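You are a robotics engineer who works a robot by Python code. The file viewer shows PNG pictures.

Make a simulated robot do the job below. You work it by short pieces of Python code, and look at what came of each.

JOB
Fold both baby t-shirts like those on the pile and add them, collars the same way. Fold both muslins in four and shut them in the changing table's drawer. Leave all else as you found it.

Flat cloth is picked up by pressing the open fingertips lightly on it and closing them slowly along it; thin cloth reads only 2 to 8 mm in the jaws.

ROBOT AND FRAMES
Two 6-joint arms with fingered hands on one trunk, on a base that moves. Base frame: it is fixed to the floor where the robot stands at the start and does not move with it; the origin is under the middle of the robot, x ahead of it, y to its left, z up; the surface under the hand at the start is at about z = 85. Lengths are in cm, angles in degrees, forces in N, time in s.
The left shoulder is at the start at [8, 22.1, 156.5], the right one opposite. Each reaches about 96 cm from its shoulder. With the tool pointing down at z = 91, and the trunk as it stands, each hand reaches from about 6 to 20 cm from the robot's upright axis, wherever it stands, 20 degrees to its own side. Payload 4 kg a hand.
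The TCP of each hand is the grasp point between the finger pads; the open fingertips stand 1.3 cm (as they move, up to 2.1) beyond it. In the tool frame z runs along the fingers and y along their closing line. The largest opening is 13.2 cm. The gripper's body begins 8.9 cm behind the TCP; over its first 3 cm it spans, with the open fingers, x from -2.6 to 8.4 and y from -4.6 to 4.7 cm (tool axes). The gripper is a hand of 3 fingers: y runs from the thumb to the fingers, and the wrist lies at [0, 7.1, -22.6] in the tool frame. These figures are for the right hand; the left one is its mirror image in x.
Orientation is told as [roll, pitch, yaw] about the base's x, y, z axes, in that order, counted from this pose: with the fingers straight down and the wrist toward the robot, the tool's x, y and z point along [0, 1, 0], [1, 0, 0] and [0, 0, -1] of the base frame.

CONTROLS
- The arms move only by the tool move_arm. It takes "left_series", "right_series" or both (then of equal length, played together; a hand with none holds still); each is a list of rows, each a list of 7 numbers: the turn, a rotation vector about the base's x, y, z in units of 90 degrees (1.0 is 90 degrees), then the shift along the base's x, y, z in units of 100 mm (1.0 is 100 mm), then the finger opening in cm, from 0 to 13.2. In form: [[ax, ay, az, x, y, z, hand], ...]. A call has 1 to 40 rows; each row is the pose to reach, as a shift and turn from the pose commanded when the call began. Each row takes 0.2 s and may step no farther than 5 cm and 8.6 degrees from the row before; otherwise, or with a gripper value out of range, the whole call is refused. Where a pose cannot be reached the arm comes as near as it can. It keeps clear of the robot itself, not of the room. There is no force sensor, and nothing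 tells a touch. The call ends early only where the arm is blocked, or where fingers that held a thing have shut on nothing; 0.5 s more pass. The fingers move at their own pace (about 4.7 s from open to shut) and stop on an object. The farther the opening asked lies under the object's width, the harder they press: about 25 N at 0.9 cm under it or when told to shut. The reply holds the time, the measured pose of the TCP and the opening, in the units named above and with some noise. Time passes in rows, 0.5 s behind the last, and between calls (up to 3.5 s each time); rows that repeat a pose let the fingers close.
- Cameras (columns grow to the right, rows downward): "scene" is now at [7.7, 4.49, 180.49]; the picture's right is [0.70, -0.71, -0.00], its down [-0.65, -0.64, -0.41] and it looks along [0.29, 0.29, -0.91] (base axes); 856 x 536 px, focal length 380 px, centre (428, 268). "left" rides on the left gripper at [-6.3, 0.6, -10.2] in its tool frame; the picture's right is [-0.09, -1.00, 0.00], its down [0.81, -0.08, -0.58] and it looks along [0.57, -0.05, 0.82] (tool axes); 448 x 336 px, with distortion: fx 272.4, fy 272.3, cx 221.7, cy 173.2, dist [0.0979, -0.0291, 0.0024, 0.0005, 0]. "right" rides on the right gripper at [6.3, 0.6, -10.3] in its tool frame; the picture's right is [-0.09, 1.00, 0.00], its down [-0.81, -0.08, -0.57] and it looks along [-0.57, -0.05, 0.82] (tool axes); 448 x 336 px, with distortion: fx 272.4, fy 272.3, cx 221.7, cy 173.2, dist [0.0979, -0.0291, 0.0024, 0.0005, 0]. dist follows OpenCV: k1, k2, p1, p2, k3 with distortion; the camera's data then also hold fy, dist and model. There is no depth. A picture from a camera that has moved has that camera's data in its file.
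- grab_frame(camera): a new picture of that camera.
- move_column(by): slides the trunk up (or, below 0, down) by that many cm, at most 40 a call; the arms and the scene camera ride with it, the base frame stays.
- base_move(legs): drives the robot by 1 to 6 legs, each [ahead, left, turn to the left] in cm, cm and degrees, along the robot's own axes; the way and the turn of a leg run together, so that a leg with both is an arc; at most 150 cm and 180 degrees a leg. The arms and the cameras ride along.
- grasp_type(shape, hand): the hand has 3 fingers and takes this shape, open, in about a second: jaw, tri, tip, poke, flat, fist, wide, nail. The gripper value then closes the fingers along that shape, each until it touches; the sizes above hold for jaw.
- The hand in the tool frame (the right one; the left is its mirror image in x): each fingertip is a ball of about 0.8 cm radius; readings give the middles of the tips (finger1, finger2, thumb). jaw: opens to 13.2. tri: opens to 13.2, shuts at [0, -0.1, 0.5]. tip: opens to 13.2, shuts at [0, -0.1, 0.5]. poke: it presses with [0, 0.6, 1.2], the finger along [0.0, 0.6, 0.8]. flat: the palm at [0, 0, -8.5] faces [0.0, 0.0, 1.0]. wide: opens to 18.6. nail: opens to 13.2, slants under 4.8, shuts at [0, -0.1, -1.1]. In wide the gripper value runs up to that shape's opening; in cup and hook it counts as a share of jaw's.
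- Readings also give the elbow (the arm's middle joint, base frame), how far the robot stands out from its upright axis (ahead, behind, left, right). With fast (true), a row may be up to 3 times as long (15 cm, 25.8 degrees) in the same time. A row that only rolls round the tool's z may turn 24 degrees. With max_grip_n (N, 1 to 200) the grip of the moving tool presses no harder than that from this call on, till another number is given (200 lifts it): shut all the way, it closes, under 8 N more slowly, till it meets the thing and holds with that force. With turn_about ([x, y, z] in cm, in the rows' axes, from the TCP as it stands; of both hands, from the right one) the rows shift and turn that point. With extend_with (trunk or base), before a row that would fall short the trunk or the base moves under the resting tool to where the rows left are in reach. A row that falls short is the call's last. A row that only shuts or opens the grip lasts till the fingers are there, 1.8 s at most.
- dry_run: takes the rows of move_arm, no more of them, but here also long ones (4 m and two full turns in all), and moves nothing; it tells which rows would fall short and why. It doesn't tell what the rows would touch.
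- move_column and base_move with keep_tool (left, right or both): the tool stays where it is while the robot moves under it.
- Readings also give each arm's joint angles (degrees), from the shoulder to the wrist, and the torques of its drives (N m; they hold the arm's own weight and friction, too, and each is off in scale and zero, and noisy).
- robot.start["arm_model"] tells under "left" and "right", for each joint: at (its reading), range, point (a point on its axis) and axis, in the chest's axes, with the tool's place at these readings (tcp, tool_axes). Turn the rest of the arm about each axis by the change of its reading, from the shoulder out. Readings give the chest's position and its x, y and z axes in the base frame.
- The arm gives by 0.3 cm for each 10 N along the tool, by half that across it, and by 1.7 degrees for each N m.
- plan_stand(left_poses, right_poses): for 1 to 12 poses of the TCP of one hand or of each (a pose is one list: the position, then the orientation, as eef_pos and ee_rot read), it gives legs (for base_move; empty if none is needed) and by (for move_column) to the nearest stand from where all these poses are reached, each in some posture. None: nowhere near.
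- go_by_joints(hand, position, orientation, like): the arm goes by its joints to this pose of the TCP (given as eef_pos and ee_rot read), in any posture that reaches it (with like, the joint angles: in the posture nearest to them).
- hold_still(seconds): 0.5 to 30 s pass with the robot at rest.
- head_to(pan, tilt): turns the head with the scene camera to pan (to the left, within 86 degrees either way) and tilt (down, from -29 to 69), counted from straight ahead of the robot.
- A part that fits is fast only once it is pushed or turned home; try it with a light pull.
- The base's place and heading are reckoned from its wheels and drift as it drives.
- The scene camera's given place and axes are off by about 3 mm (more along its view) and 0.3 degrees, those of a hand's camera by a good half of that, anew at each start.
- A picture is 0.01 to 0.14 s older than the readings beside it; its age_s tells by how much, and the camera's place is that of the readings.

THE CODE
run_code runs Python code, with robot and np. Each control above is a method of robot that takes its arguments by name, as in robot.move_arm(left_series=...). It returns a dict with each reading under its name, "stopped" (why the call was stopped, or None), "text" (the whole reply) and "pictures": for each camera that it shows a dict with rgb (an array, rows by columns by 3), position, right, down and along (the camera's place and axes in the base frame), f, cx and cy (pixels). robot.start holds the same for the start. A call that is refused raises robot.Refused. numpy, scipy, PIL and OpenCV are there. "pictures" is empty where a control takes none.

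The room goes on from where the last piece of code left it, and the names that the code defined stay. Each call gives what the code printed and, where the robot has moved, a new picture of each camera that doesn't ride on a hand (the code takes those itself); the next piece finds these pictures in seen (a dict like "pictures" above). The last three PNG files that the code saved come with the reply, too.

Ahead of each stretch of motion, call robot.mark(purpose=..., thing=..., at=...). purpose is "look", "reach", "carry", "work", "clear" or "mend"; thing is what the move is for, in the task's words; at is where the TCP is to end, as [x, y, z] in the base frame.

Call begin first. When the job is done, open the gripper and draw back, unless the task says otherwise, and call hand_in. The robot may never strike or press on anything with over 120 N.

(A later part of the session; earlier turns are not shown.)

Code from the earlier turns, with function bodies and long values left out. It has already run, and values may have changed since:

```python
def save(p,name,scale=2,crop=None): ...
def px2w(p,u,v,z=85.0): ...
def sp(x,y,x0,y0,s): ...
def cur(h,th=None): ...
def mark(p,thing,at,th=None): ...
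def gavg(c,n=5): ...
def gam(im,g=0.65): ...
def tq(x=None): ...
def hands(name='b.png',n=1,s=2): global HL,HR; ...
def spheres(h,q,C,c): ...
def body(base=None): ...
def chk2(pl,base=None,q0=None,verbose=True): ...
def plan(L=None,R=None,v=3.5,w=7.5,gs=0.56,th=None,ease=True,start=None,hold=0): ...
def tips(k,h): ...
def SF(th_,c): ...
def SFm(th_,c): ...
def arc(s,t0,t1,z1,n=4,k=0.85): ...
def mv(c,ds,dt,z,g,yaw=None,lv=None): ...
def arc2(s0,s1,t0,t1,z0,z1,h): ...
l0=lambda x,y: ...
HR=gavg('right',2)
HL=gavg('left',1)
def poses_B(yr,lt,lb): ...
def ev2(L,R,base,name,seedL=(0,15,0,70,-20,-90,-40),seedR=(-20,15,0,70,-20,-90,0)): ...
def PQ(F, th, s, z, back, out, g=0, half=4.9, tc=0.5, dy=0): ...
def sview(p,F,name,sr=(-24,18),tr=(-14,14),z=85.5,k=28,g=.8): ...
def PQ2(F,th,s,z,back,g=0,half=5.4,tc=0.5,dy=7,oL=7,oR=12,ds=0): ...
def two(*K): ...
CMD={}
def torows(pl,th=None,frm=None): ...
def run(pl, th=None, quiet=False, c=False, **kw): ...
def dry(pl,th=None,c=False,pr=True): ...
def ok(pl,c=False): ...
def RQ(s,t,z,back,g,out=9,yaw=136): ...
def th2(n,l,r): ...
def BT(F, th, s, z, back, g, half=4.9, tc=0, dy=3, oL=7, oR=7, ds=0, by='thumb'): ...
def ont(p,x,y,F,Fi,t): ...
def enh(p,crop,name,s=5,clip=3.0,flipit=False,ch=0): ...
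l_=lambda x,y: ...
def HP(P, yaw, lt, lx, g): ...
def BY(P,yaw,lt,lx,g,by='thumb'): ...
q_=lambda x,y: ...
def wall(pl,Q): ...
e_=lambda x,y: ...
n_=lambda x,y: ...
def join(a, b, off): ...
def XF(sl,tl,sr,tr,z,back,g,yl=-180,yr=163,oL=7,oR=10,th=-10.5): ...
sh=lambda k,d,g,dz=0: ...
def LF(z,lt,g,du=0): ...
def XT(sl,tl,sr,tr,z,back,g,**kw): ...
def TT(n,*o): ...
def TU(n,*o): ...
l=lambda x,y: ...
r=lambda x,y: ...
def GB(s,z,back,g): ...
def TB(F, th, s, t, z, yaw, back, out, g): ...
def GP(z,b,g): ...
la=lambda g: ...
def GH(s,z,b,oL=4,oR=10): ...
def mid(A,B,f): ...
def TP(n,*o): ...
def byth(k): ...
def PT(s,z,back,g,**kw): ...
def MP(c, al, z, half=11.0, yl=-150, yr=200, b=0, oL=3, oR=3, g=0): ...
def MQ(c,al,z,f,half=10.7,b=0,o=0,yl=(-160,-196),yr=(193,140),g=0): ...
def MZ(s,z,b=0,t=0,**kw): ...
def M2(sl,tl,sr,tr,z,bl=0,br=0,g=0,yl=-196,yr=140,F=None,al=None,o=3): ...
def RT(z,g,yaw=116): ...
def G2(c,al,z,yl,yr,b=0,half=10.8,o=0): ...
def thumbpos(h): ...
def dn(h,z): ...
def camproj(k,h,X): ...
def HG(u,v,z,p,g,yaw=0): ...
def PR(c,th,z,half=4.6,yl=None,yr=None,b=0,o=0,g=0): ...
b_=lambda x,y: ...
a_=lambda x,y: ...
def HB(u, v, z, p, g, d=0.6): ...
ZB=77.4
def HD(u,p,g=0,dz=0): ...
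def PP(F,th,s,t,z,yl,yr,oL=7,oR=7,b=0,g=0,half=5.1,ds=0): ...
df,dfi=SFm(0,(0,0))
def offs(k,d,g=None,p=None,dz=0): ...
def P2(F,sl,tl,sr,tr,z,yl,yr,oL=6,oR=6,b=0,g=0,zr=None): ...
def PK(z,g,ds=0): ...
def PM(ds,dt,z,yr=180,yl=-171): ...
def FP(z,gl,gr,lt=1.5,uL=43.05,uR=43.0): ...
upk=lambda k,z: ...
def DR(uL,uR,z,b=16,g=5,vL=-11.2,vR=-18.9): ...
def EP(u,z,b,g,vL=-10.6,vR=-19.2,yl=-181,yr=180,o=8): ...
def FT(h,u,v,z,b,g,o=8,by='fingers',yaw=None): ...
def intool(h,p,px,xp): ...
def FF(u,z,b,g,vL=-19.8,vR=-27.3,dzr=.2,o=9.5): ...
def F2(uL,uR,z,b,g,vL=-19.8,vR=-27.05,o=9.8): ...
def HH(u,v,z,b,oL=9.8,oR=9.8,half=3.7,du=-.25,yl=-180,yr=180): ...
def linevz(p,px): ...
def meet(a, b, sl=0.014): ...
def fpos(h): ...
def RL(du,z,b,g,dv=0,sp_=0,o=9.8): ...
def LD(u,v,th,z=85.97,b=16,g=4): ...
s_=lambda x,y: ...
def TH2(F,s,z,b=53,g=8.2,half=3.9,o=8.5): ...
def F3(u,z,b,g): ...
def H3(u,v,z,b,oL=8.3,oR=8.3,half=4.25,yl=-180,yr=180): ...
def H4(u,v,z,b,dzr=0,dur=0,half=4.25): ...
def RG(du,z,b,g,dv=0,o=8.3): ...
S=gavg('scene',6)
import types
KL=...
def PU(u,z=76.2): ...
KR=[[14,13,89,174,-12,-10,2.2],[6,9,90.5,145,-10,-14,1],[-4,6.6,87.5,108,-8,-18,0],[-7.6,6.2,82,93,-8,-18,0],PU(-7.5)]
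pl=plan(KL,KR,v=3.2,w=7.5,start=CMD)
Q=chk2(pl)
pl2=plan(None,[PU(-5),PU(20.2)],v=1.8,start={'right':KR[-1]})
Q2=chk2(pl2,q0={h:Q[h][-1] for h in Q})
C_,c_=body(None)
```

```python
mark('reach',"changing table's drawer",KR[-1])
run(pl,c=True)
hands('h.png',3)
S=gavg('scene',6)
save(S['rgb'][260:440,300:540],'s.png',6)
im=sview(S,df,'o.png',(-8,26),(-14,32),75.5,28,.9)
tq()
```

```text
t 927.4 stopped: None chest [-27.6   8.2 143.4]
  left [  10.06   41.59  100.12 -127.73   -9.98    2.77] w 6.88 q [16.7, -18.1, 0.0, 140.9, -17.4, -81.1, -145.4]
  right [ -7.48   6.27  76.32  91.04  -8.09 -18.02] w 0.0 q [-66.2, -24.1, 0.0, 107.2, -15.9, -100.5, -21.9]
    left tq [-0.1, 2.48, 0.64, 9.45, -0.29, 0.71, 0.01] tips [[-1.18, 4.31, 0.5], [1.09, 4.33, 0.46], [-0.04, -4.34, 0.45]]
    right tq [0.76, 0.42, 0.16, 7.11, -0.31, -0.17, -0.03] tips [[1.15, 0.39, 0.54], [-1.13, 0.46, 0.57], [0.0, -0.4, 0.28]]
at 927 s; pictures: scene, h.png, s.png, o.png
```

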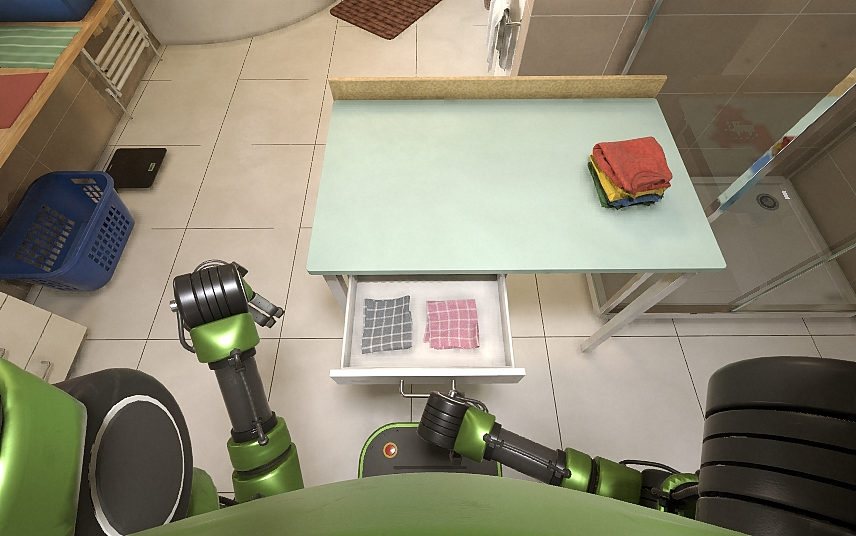

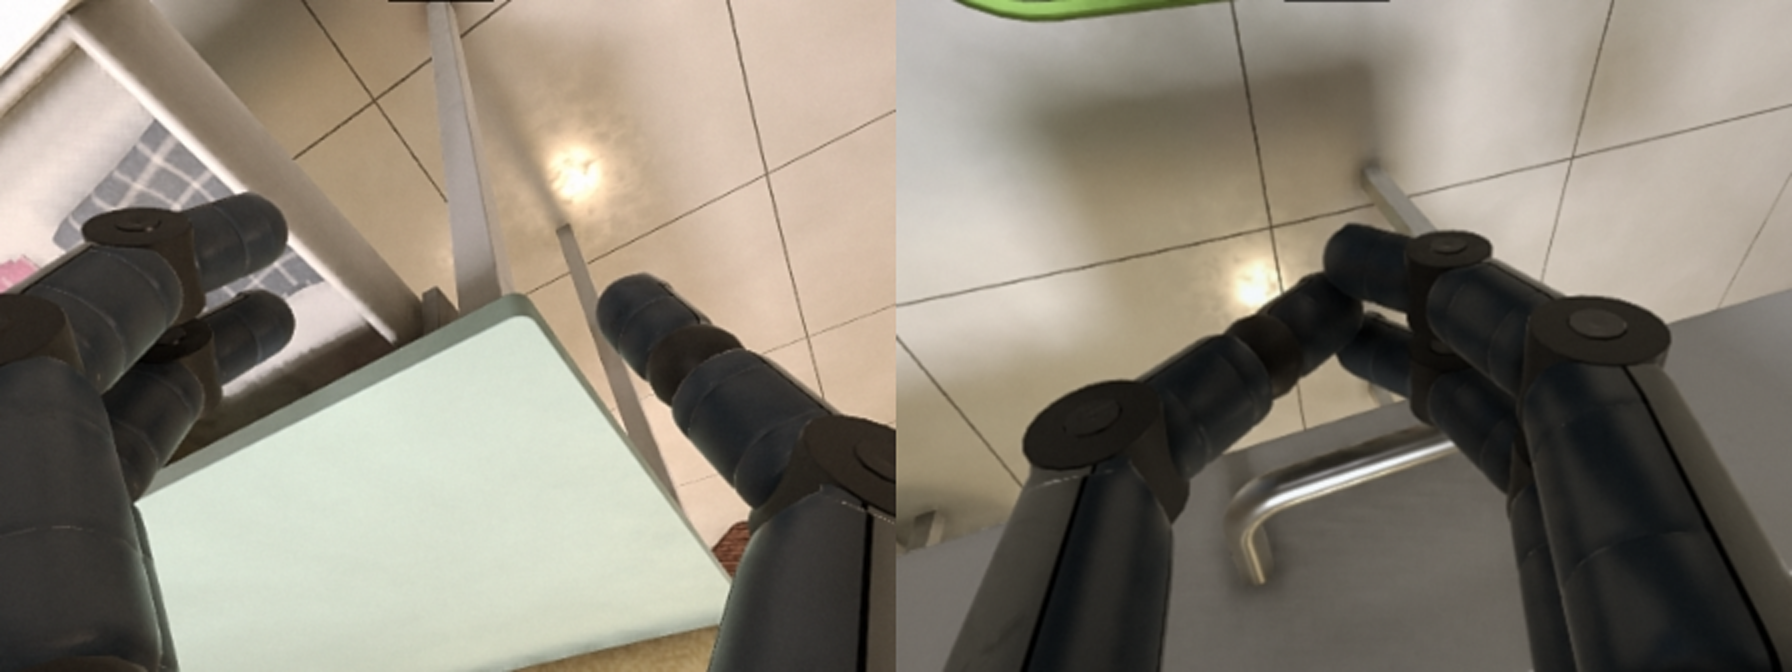

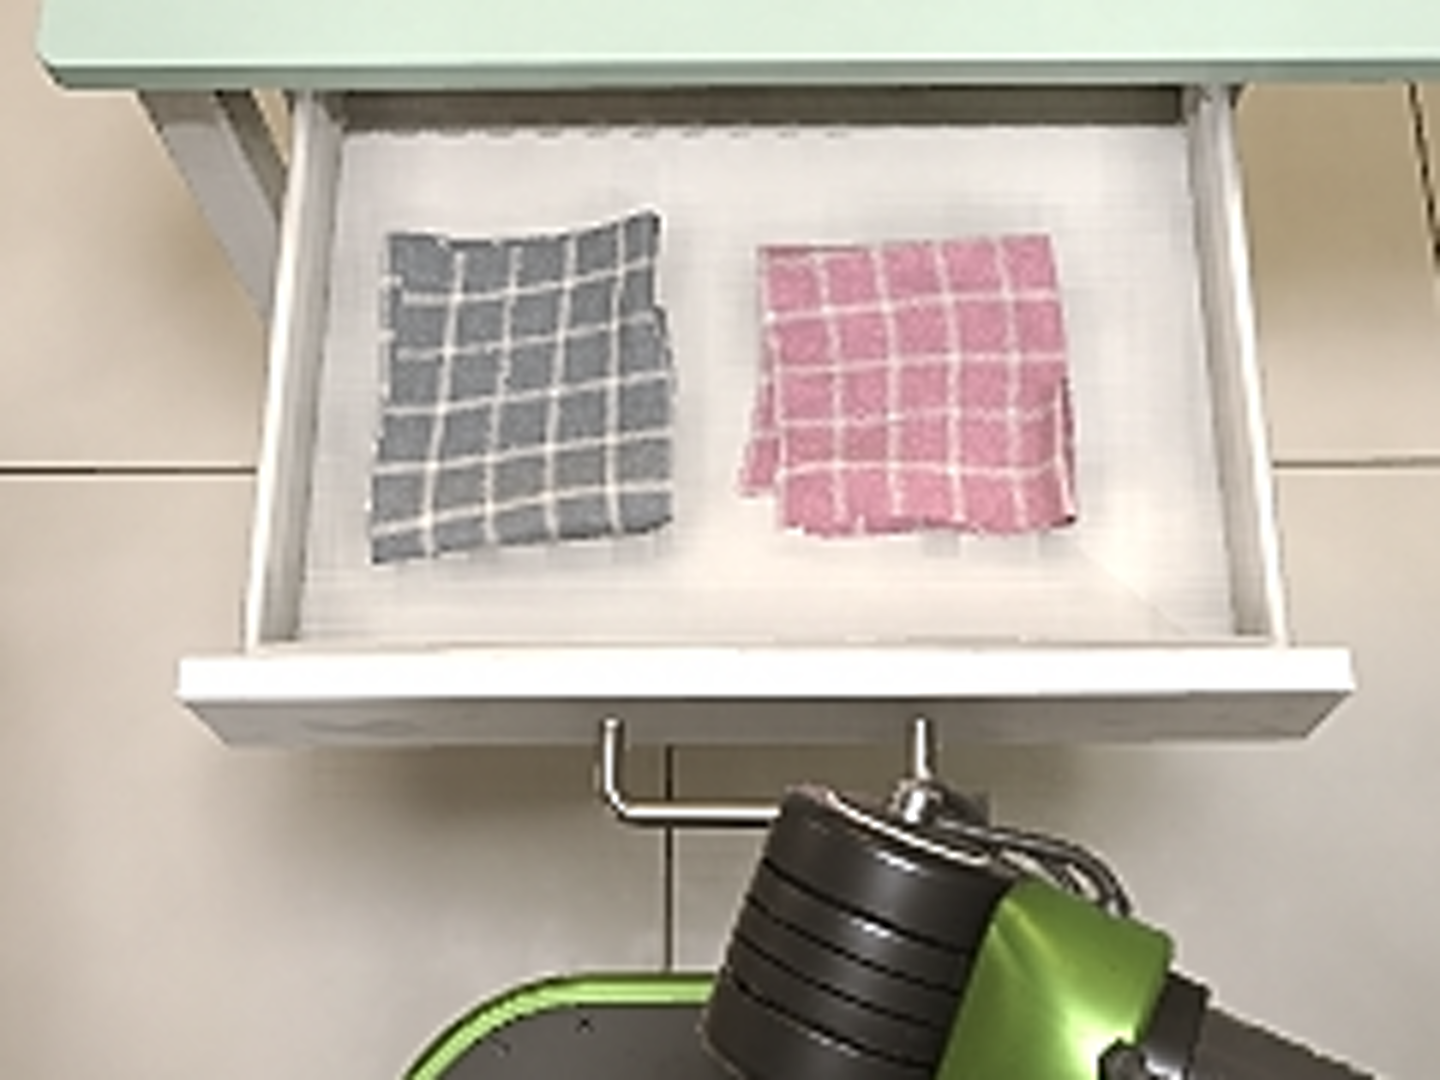

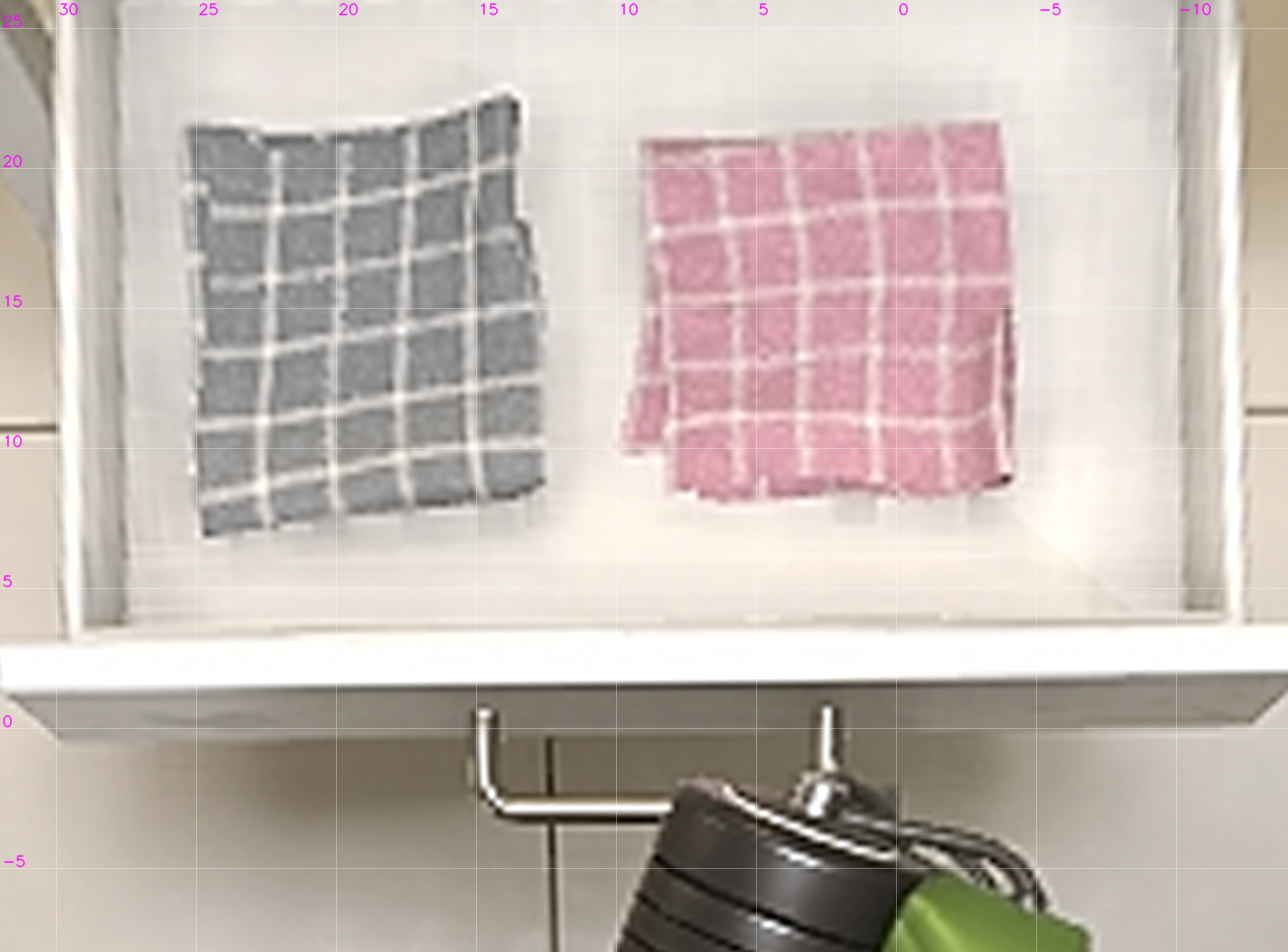

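```python
pl=plan(None,[PU(-5),PU(20.0)],v=1.7,start=CMD)
a=pl['right']; print(np.round(a[:,0],1))
if ok(pl,True):
    mark('work',"changing table's drawer",PU(20.0))
    run(pl,c=True); tq()
    hands('h.png',3)
    S=gavg('scene',6)
    save(S['rgb'][220:340,290:540],'s.png',6)
```

```text
[-6.7 -5.  -3.3 -1.7 -0.   1.6  3.3  5.   6.6  8.3  9.9 11.6 13.3 14.9 16.6 18.3 19.4 20. ]
every row is in reach
t 931.5 stopped: None chest [-27.6   8.2 143.4]
  left [  10.04   41.62  100.07 -127.83   -9.97    2.78] w 6.88 q [16.8, -18.3, 0.0, 141.0, -17.3, -81.0, -145.4]
  right [ 20.04   6.73  76.25  91.14  -8.06 -17.93] w 0.0 q [-28.9, 5.9, 0.0, 79.1, -23.1, -89.4, -57.6]
    left tq [0.45, 1.81, 0.43, 9.5, -0.29, 0.65, 0.1] tips [[-1.18, 4.31, 0.5], [1.09, 4.33, 0.46], [-0.04, -4.34, 0.45]]
    right tq [0.35, 11.43, -0.08, 8.11, -0.46, 0.38, 0.22] tips [[1.15, 0.39, 0.54], [-1.27, 0.4, 0.44], [0.0, -0.4, 0.28]]
at 931 s; pictures: scene, h.png, s.png
```

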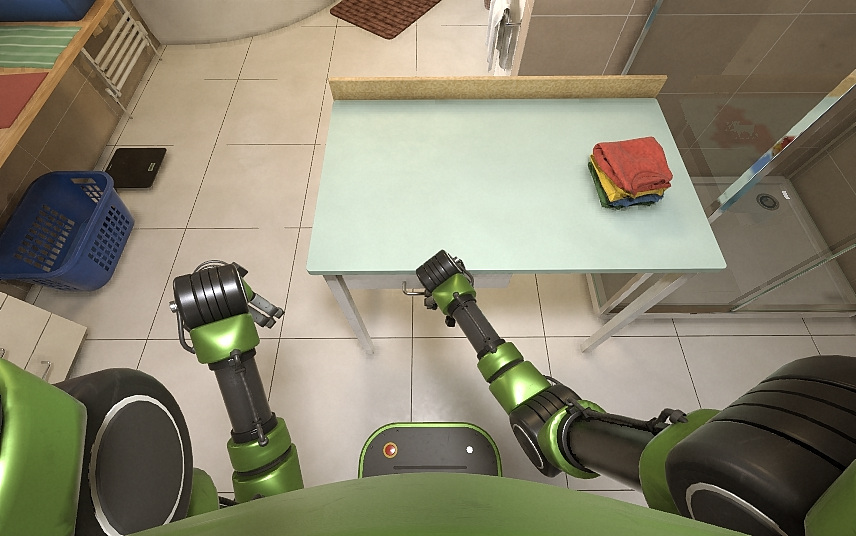

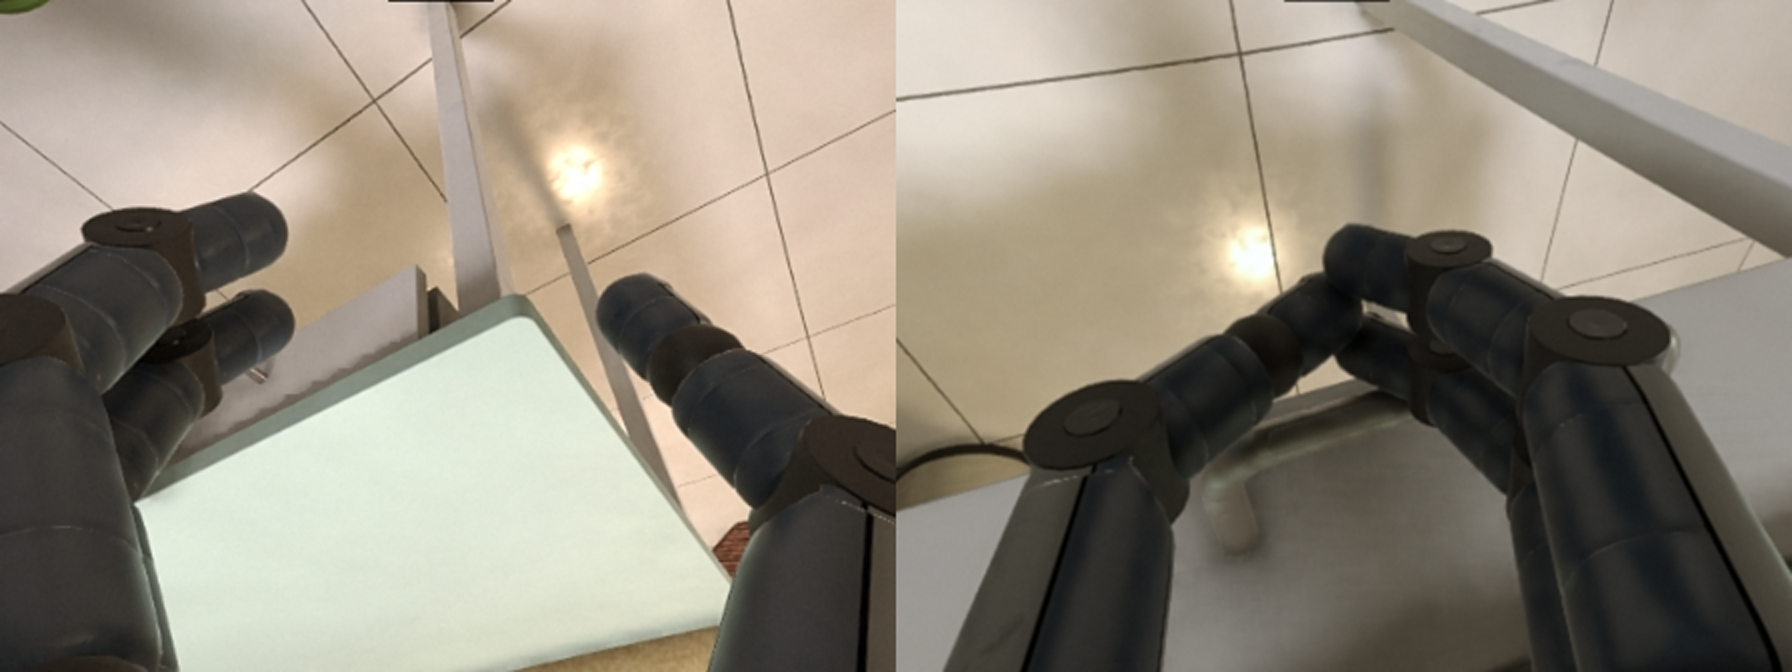

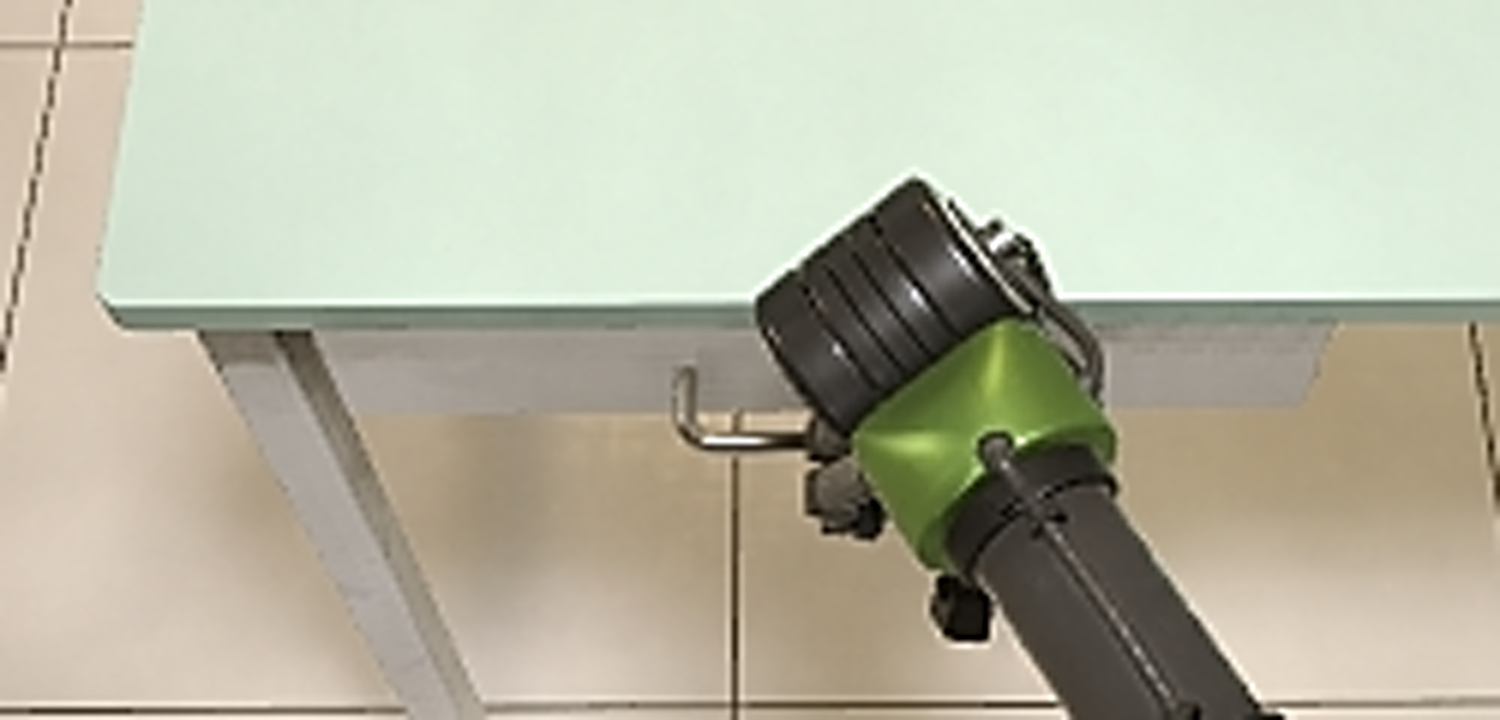

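```python
print('bar',px2w(S,*sp(750,441,290,220,6),77.4).round(2))
HL0=HL
pl=plan(None,[PU(20.8)],v=.3,start=CMD,ease=False)
run(pl,c=True); tq()
hands('h.png',4)
S=gavg('scene',6)
save(S['rgb'][220:340,290:540],'s.png',6)
save(np.hstack([gam(HL0['rgb'][110:190,180:280],.7),gam(HL['rgb'][110:190,180:280],.7)]),'g.png',8)
```

```text
bar [22.3  12.06 77.4 ]
t 932.4 stopped: None chest [-27.5   8.2 143.4]
  left [  10.06   41.62  100.06 -127.83   -9.97    2.78] w 6.88 q [16.8, -18.3, 0.0, 141.0, -17.3, -81.0, -145.4]
  right [ 20.83   6.71  76.26  91.06  -7.99 -17.92] w 0.0 q [-28.4, 7.0, 0.0, 77.8, -23.2, -89.0, -58.0]
    left tq [0.82, 1.92, 0.33, 9.56, -0.26, 0.69, 0.06] tips [[-1.18, 4.31, 0.5], [1.09, 4.33, 0.46], [-0.04, -4.34, 0.45]]
    right tq [0.4, 10.83, -0.57, 8.06, -0.36, -0.02, -0.08] tips [[1.15, 0.39, 0.54], [-1.27, 0.4, 0.44], [0.0, -0.4, 0.28]]
at 932 s; pictures: scene, h.png, s.png, g.png
```

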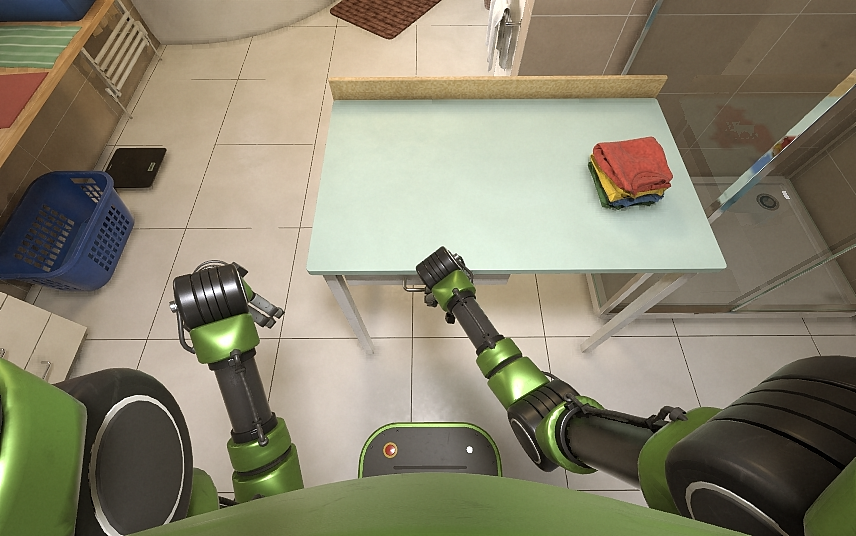

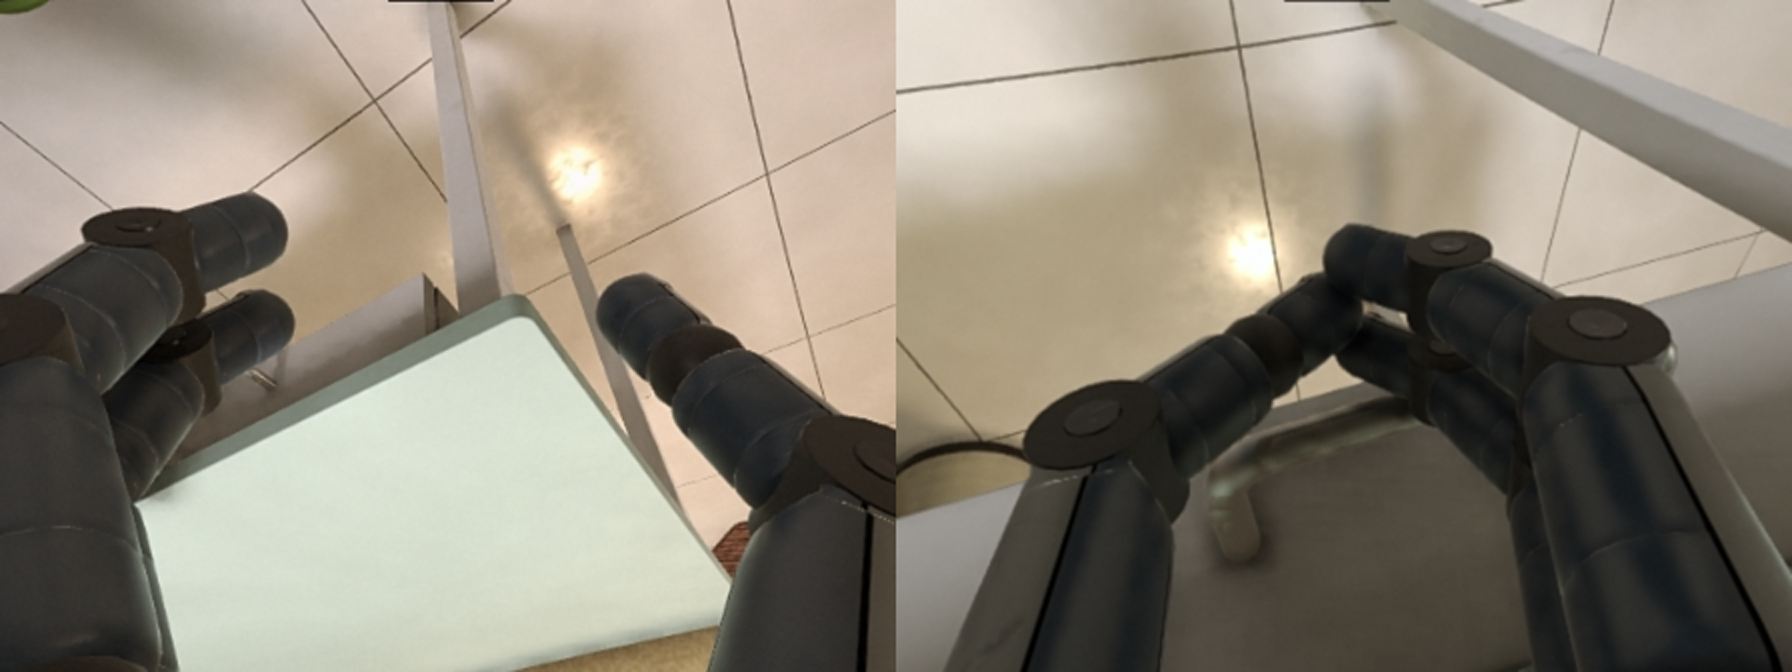

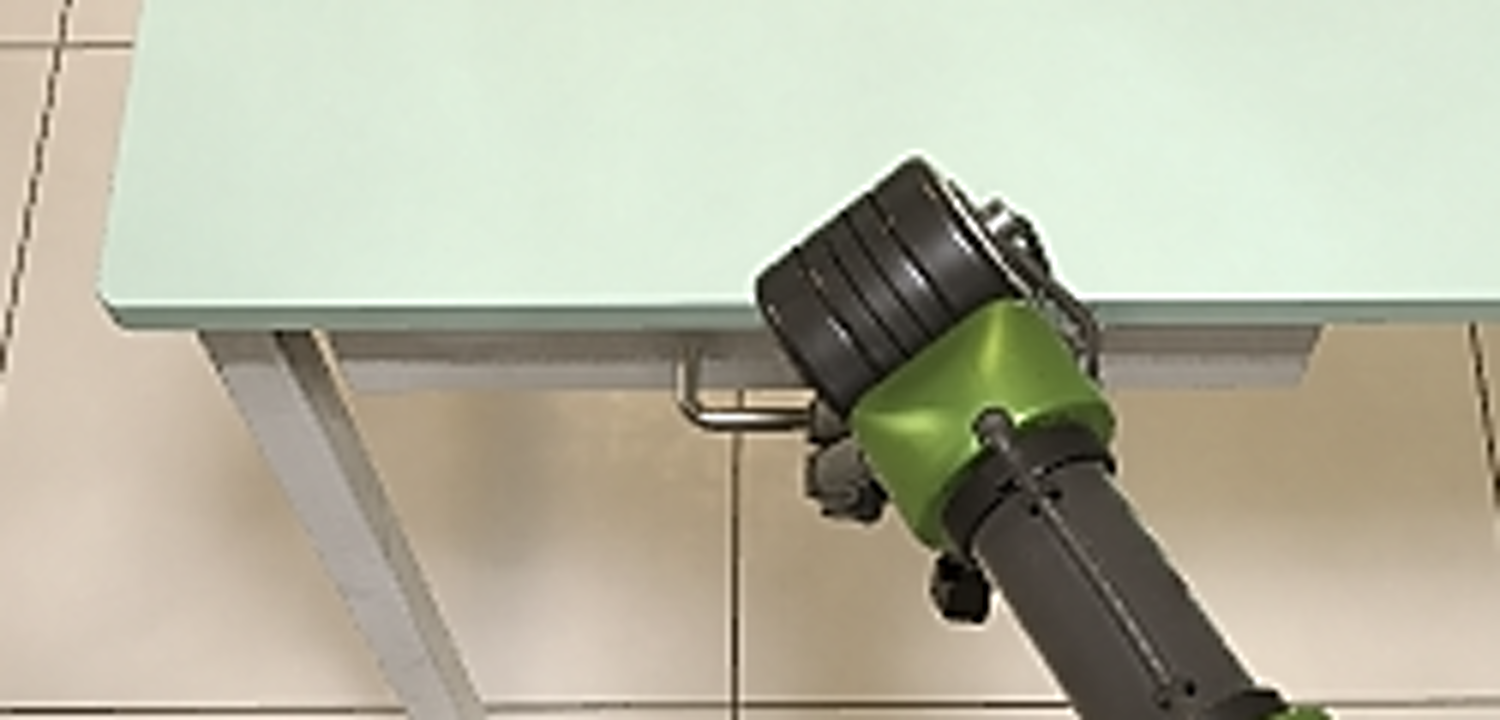

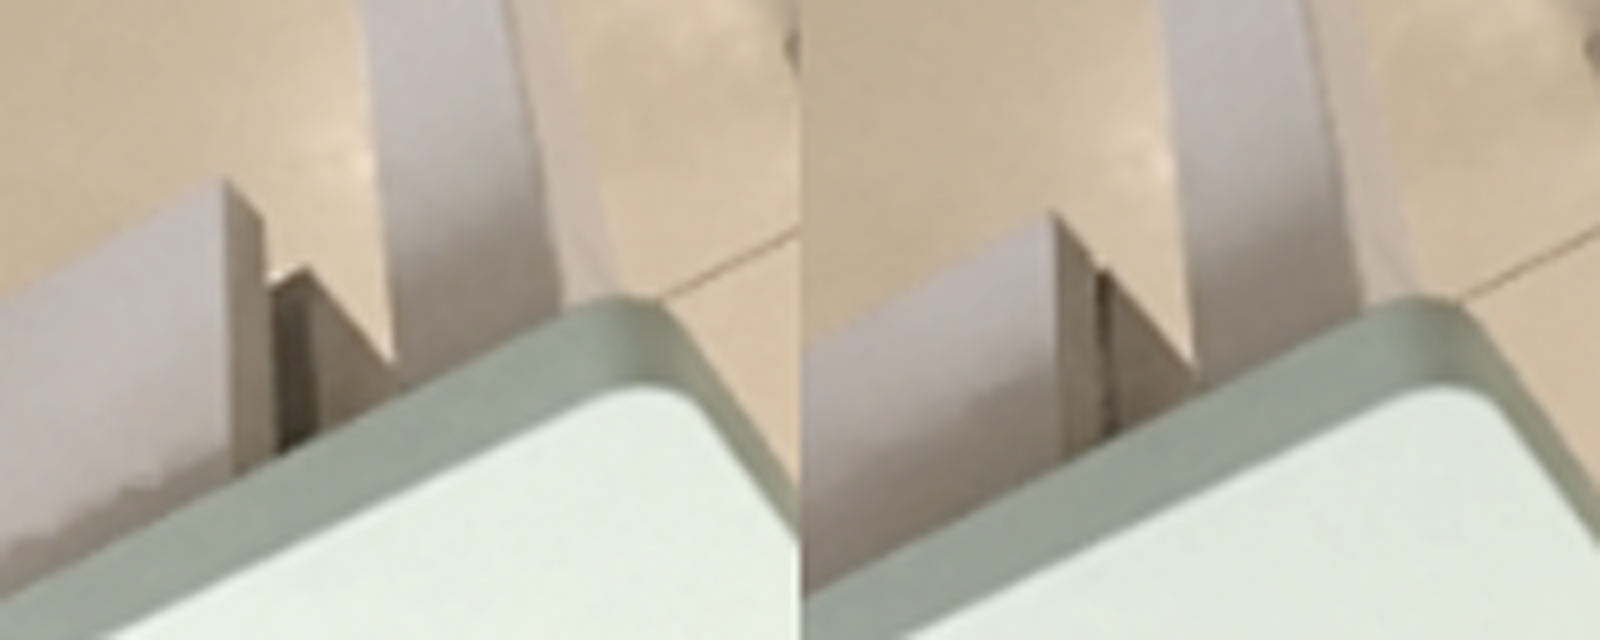

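```python
print('bar',px2w(S,*sp(750,421,290,220,6),77.4).round(2))
HL0=HL; HR0=HR
pl=plan(None,[PU(21.3)],v=.25,start=CMD,ease=False)
run(pl,c=True); tq()
hands('h.png',4)
S=gavg('scene',6)
save(S['rgb'][220:340,290:540],'s.png',6)
save(np.hstack([gam(HL0['rgb'][110:190,180:280],.7),gam(HL['rgb'][110:190,180:280],.7)]),'g.png',8)
```

```text
bar [23.26 12.08 77.4 ]
t 933.3 stopped: None chest [-27.6   8.2 143.4]
  left [  10.01   41.63  100.07 -127.83   -9.97    2.78] w 6.88 q [16.8, -18.3, 0.0, 140.9, -17.3, -81.0, -145.4]
  right [ 21.15   6.7   76.24  91.16  -7.96 -17.93] w 0.0 q [-28.1, 7.6, 0.0, 77.0, -23.2, -88.7, -58.3]
    left tq [0.15, 2.87, 0.55, 9.02, -0.28, 0.54, 0.12] tips [[-1.18, 4.31, 0.5], [1.09, 4.33, 0.46], [-0.04, -4.34, 0.45]]
    right tq [0.45, 13.67, -0.14, 8.75, -0.81, 0.63, 0.46] tips [[1.15, 0.39, 0.54], [-1.11, 0.5, 0.41], [0.0, -0.4, 0.28]]
at 933 s; pictures: scene, h.png, s.png, g.png
```

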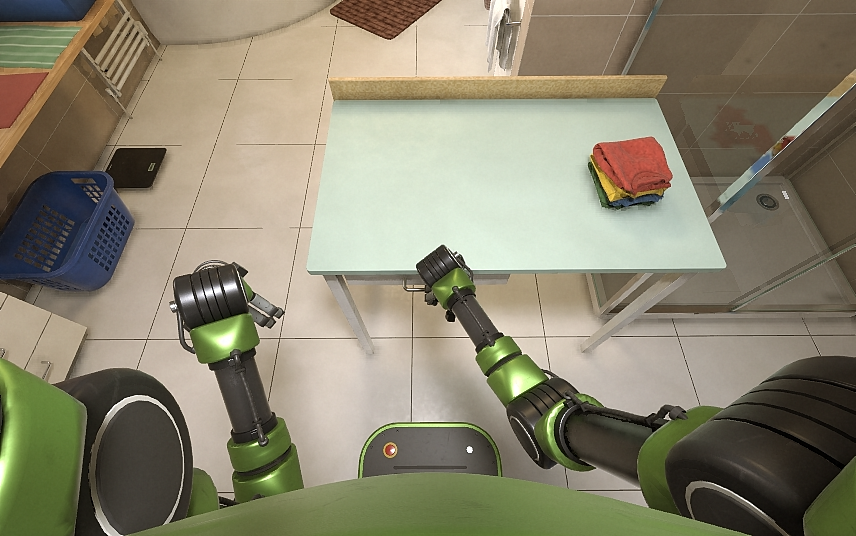

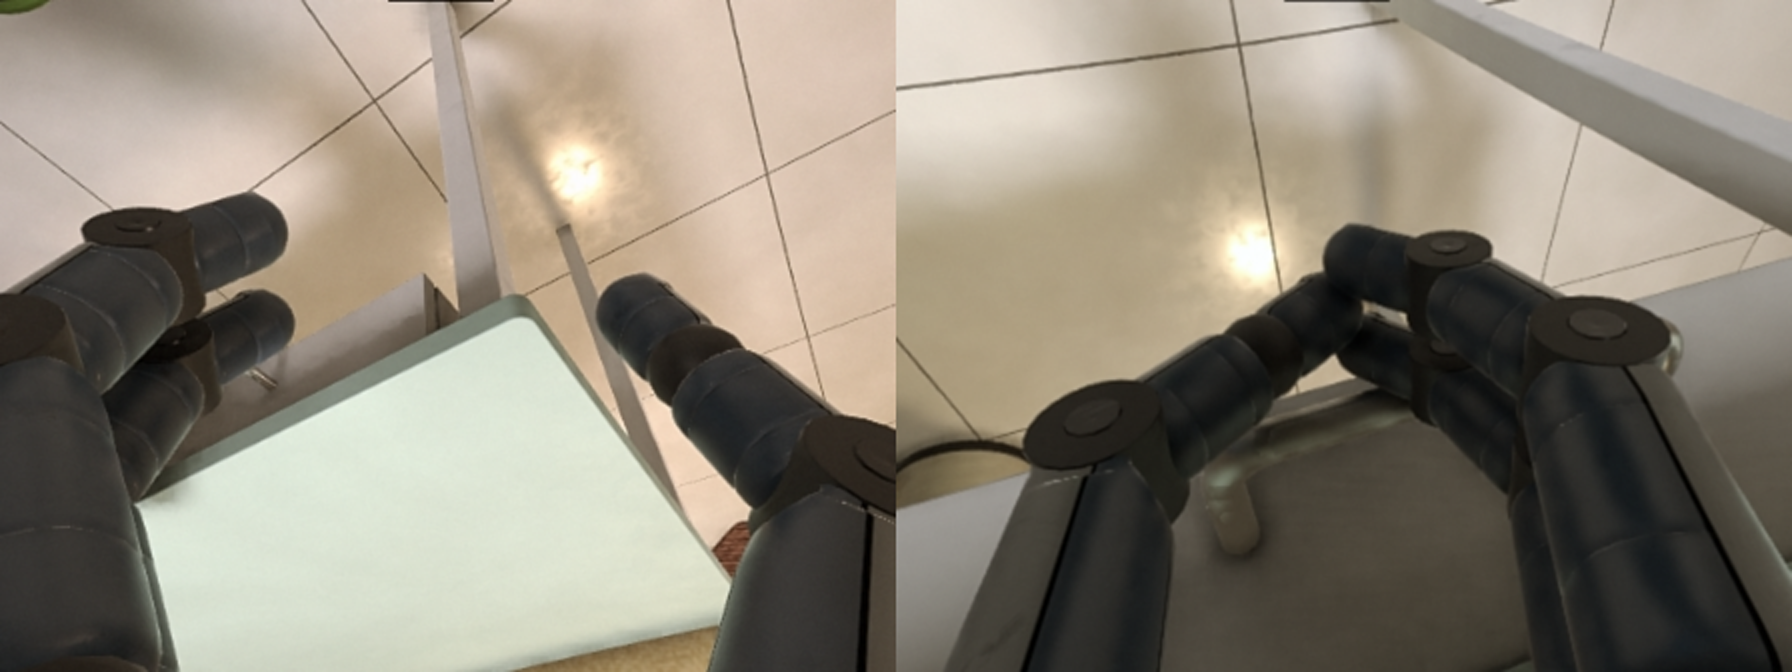

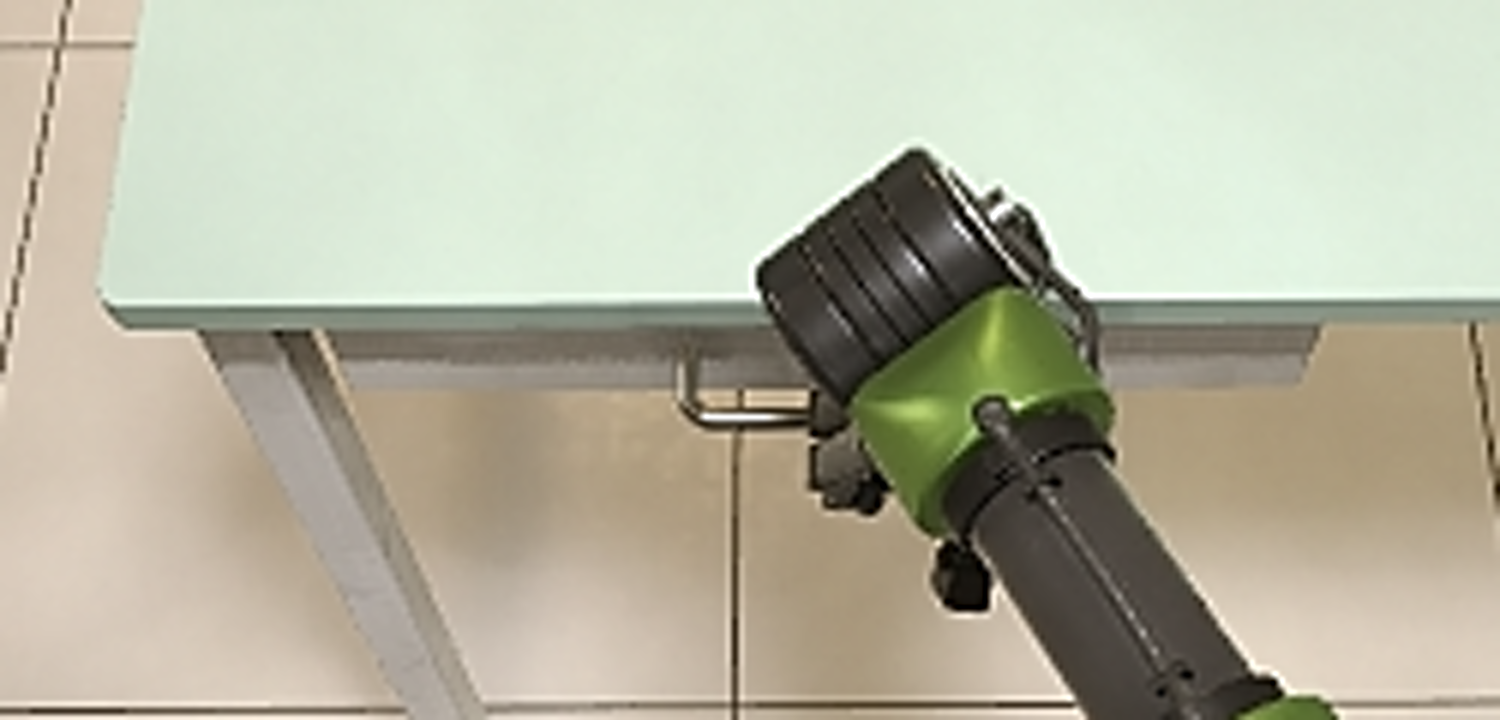

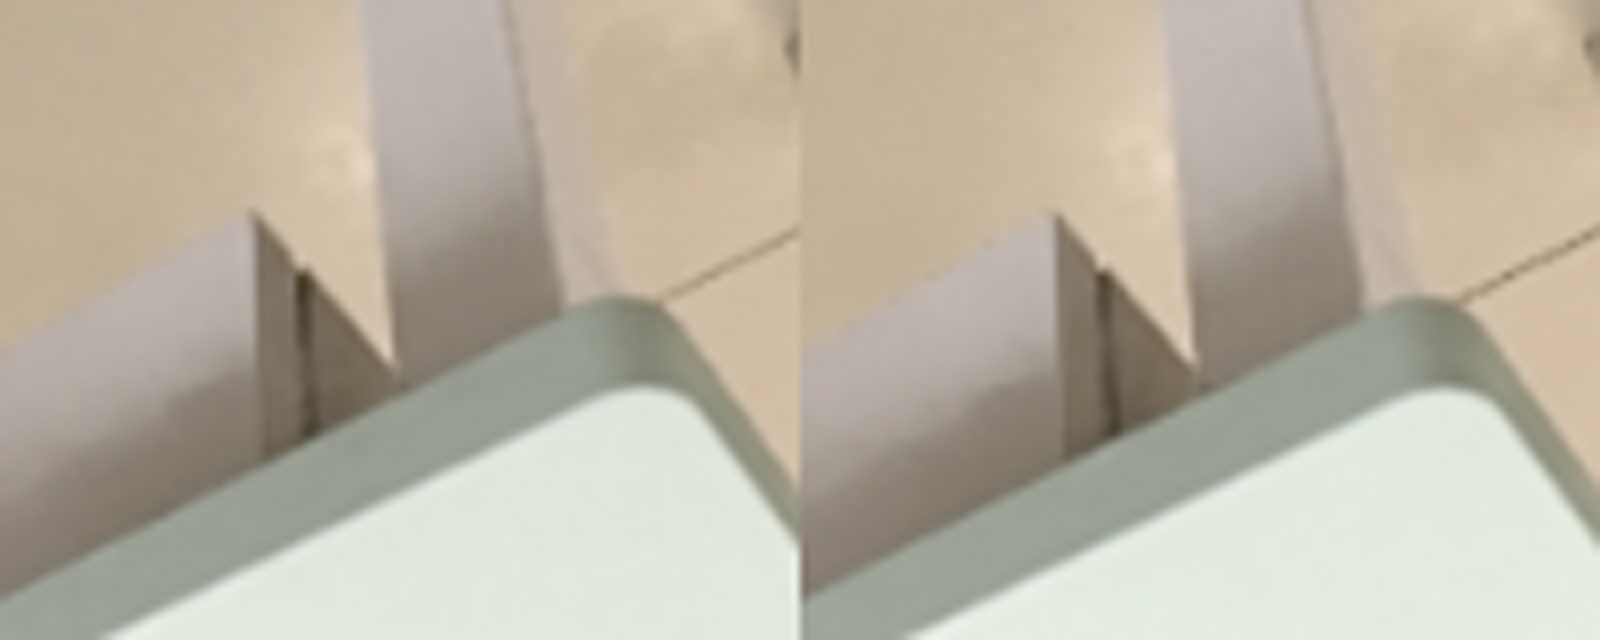

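```python
KR=[[17,6,76.8,91,-8,-18,0.3],[11,0,83,100,-9,-14,3],[8,-12,93,115,-10,-7,6],[8,-20,98,122,-10,-3,7]]
pl=plan(None,KR,v=3.0,w=6,start=CMD)
chk2(pl)
if ok(pl,True):
    mark('clear',"changing table's drawer",KR[-1])
    run(pl,c=True)
    S=gavg('scene',8)
    save(S['rgb'][120:230,560:700],'s.png',9)
    save(S['rgb'][220:340,290:540],'d.png',5)
    print('bar',px2w(S,*sp(750,421,290,220,6),77.4).round(2))
```

```text
right 17 rows; bad [] err 0.0 min [ -31.  -25.   79.  -36.  -97. -127.] max [  4.   6. 141. -23. -83. -57.] step 8.0
  gap (np.float64(22.8), 0, 'elbow', 'elbow') rightmost (np.float64(-26.8), 10, 'elbow') lowest (999,)
every row is in reach
t 937.3 stopped: None chest [-27.6   8.2 143.4]
  left [  10.02   41.58  100.09 -127.83   -9.97    2.78] w 6.88 q [16.8, -18.3, 0.0, 140.9, -17.4, -81.0, -145.4]
  right [  8.04 -19.99  98.14 122.04  -9.79  -2.81] w 6.95 q [4.1, -24.6, 0.0, 141.9, -28.8, -83.5, -127.5]
bar [23.23 12.04 77.4 ]
at 937 s; pictures: scene, s.png, d.png
```

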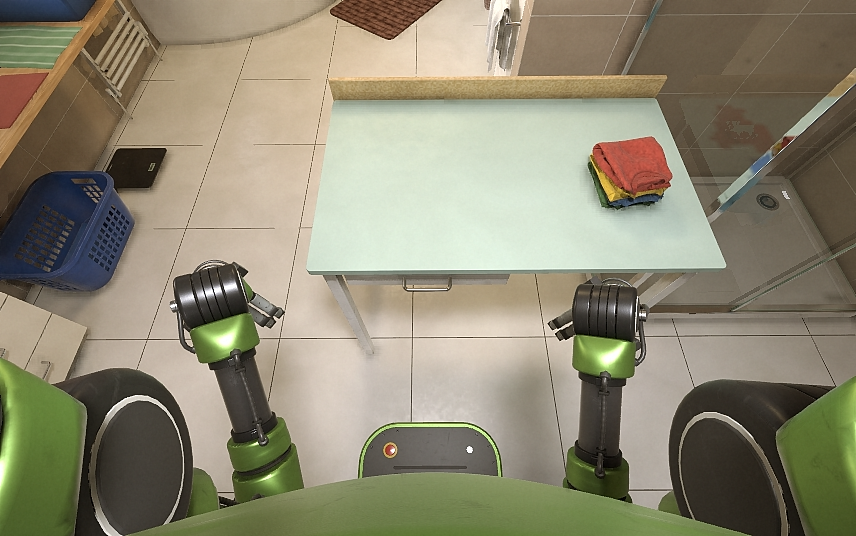

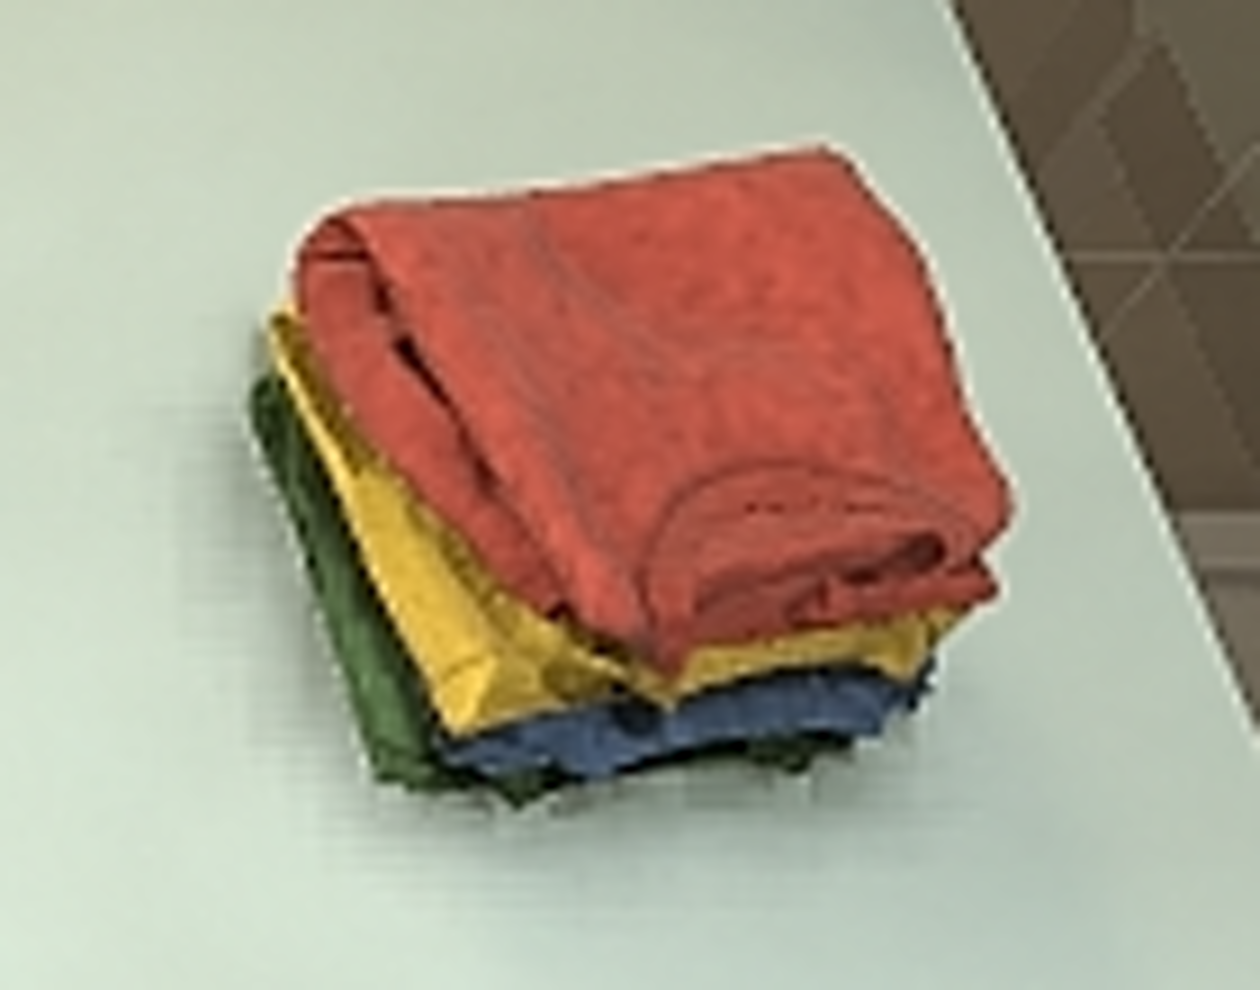

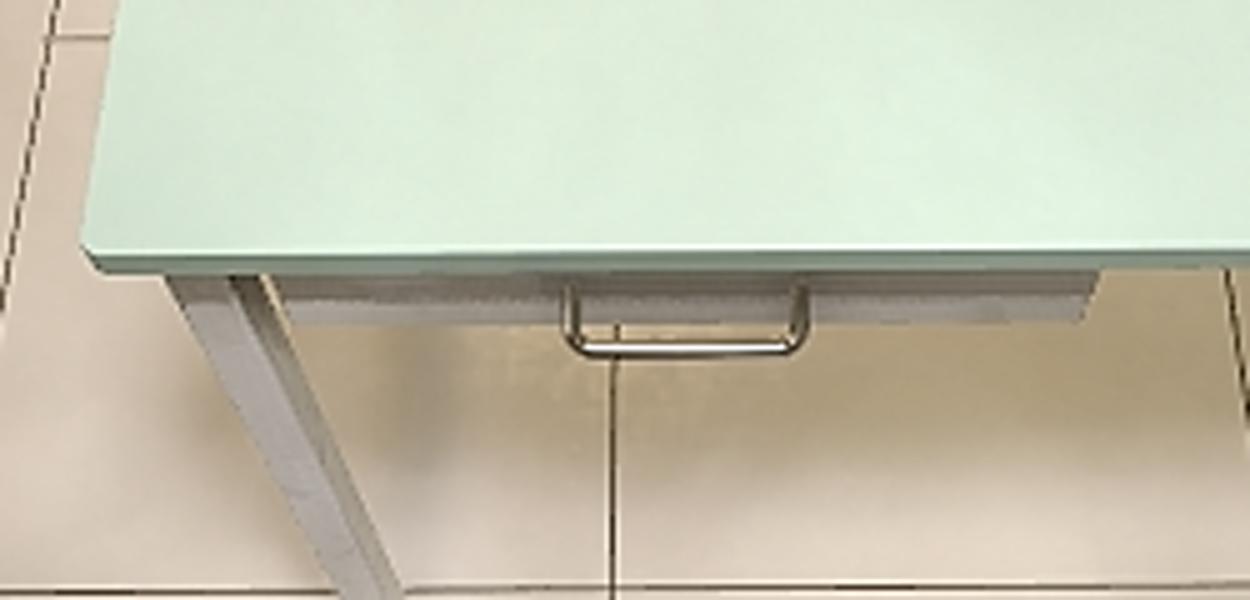

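Request:
hand_in()

```text
Handed in.
```

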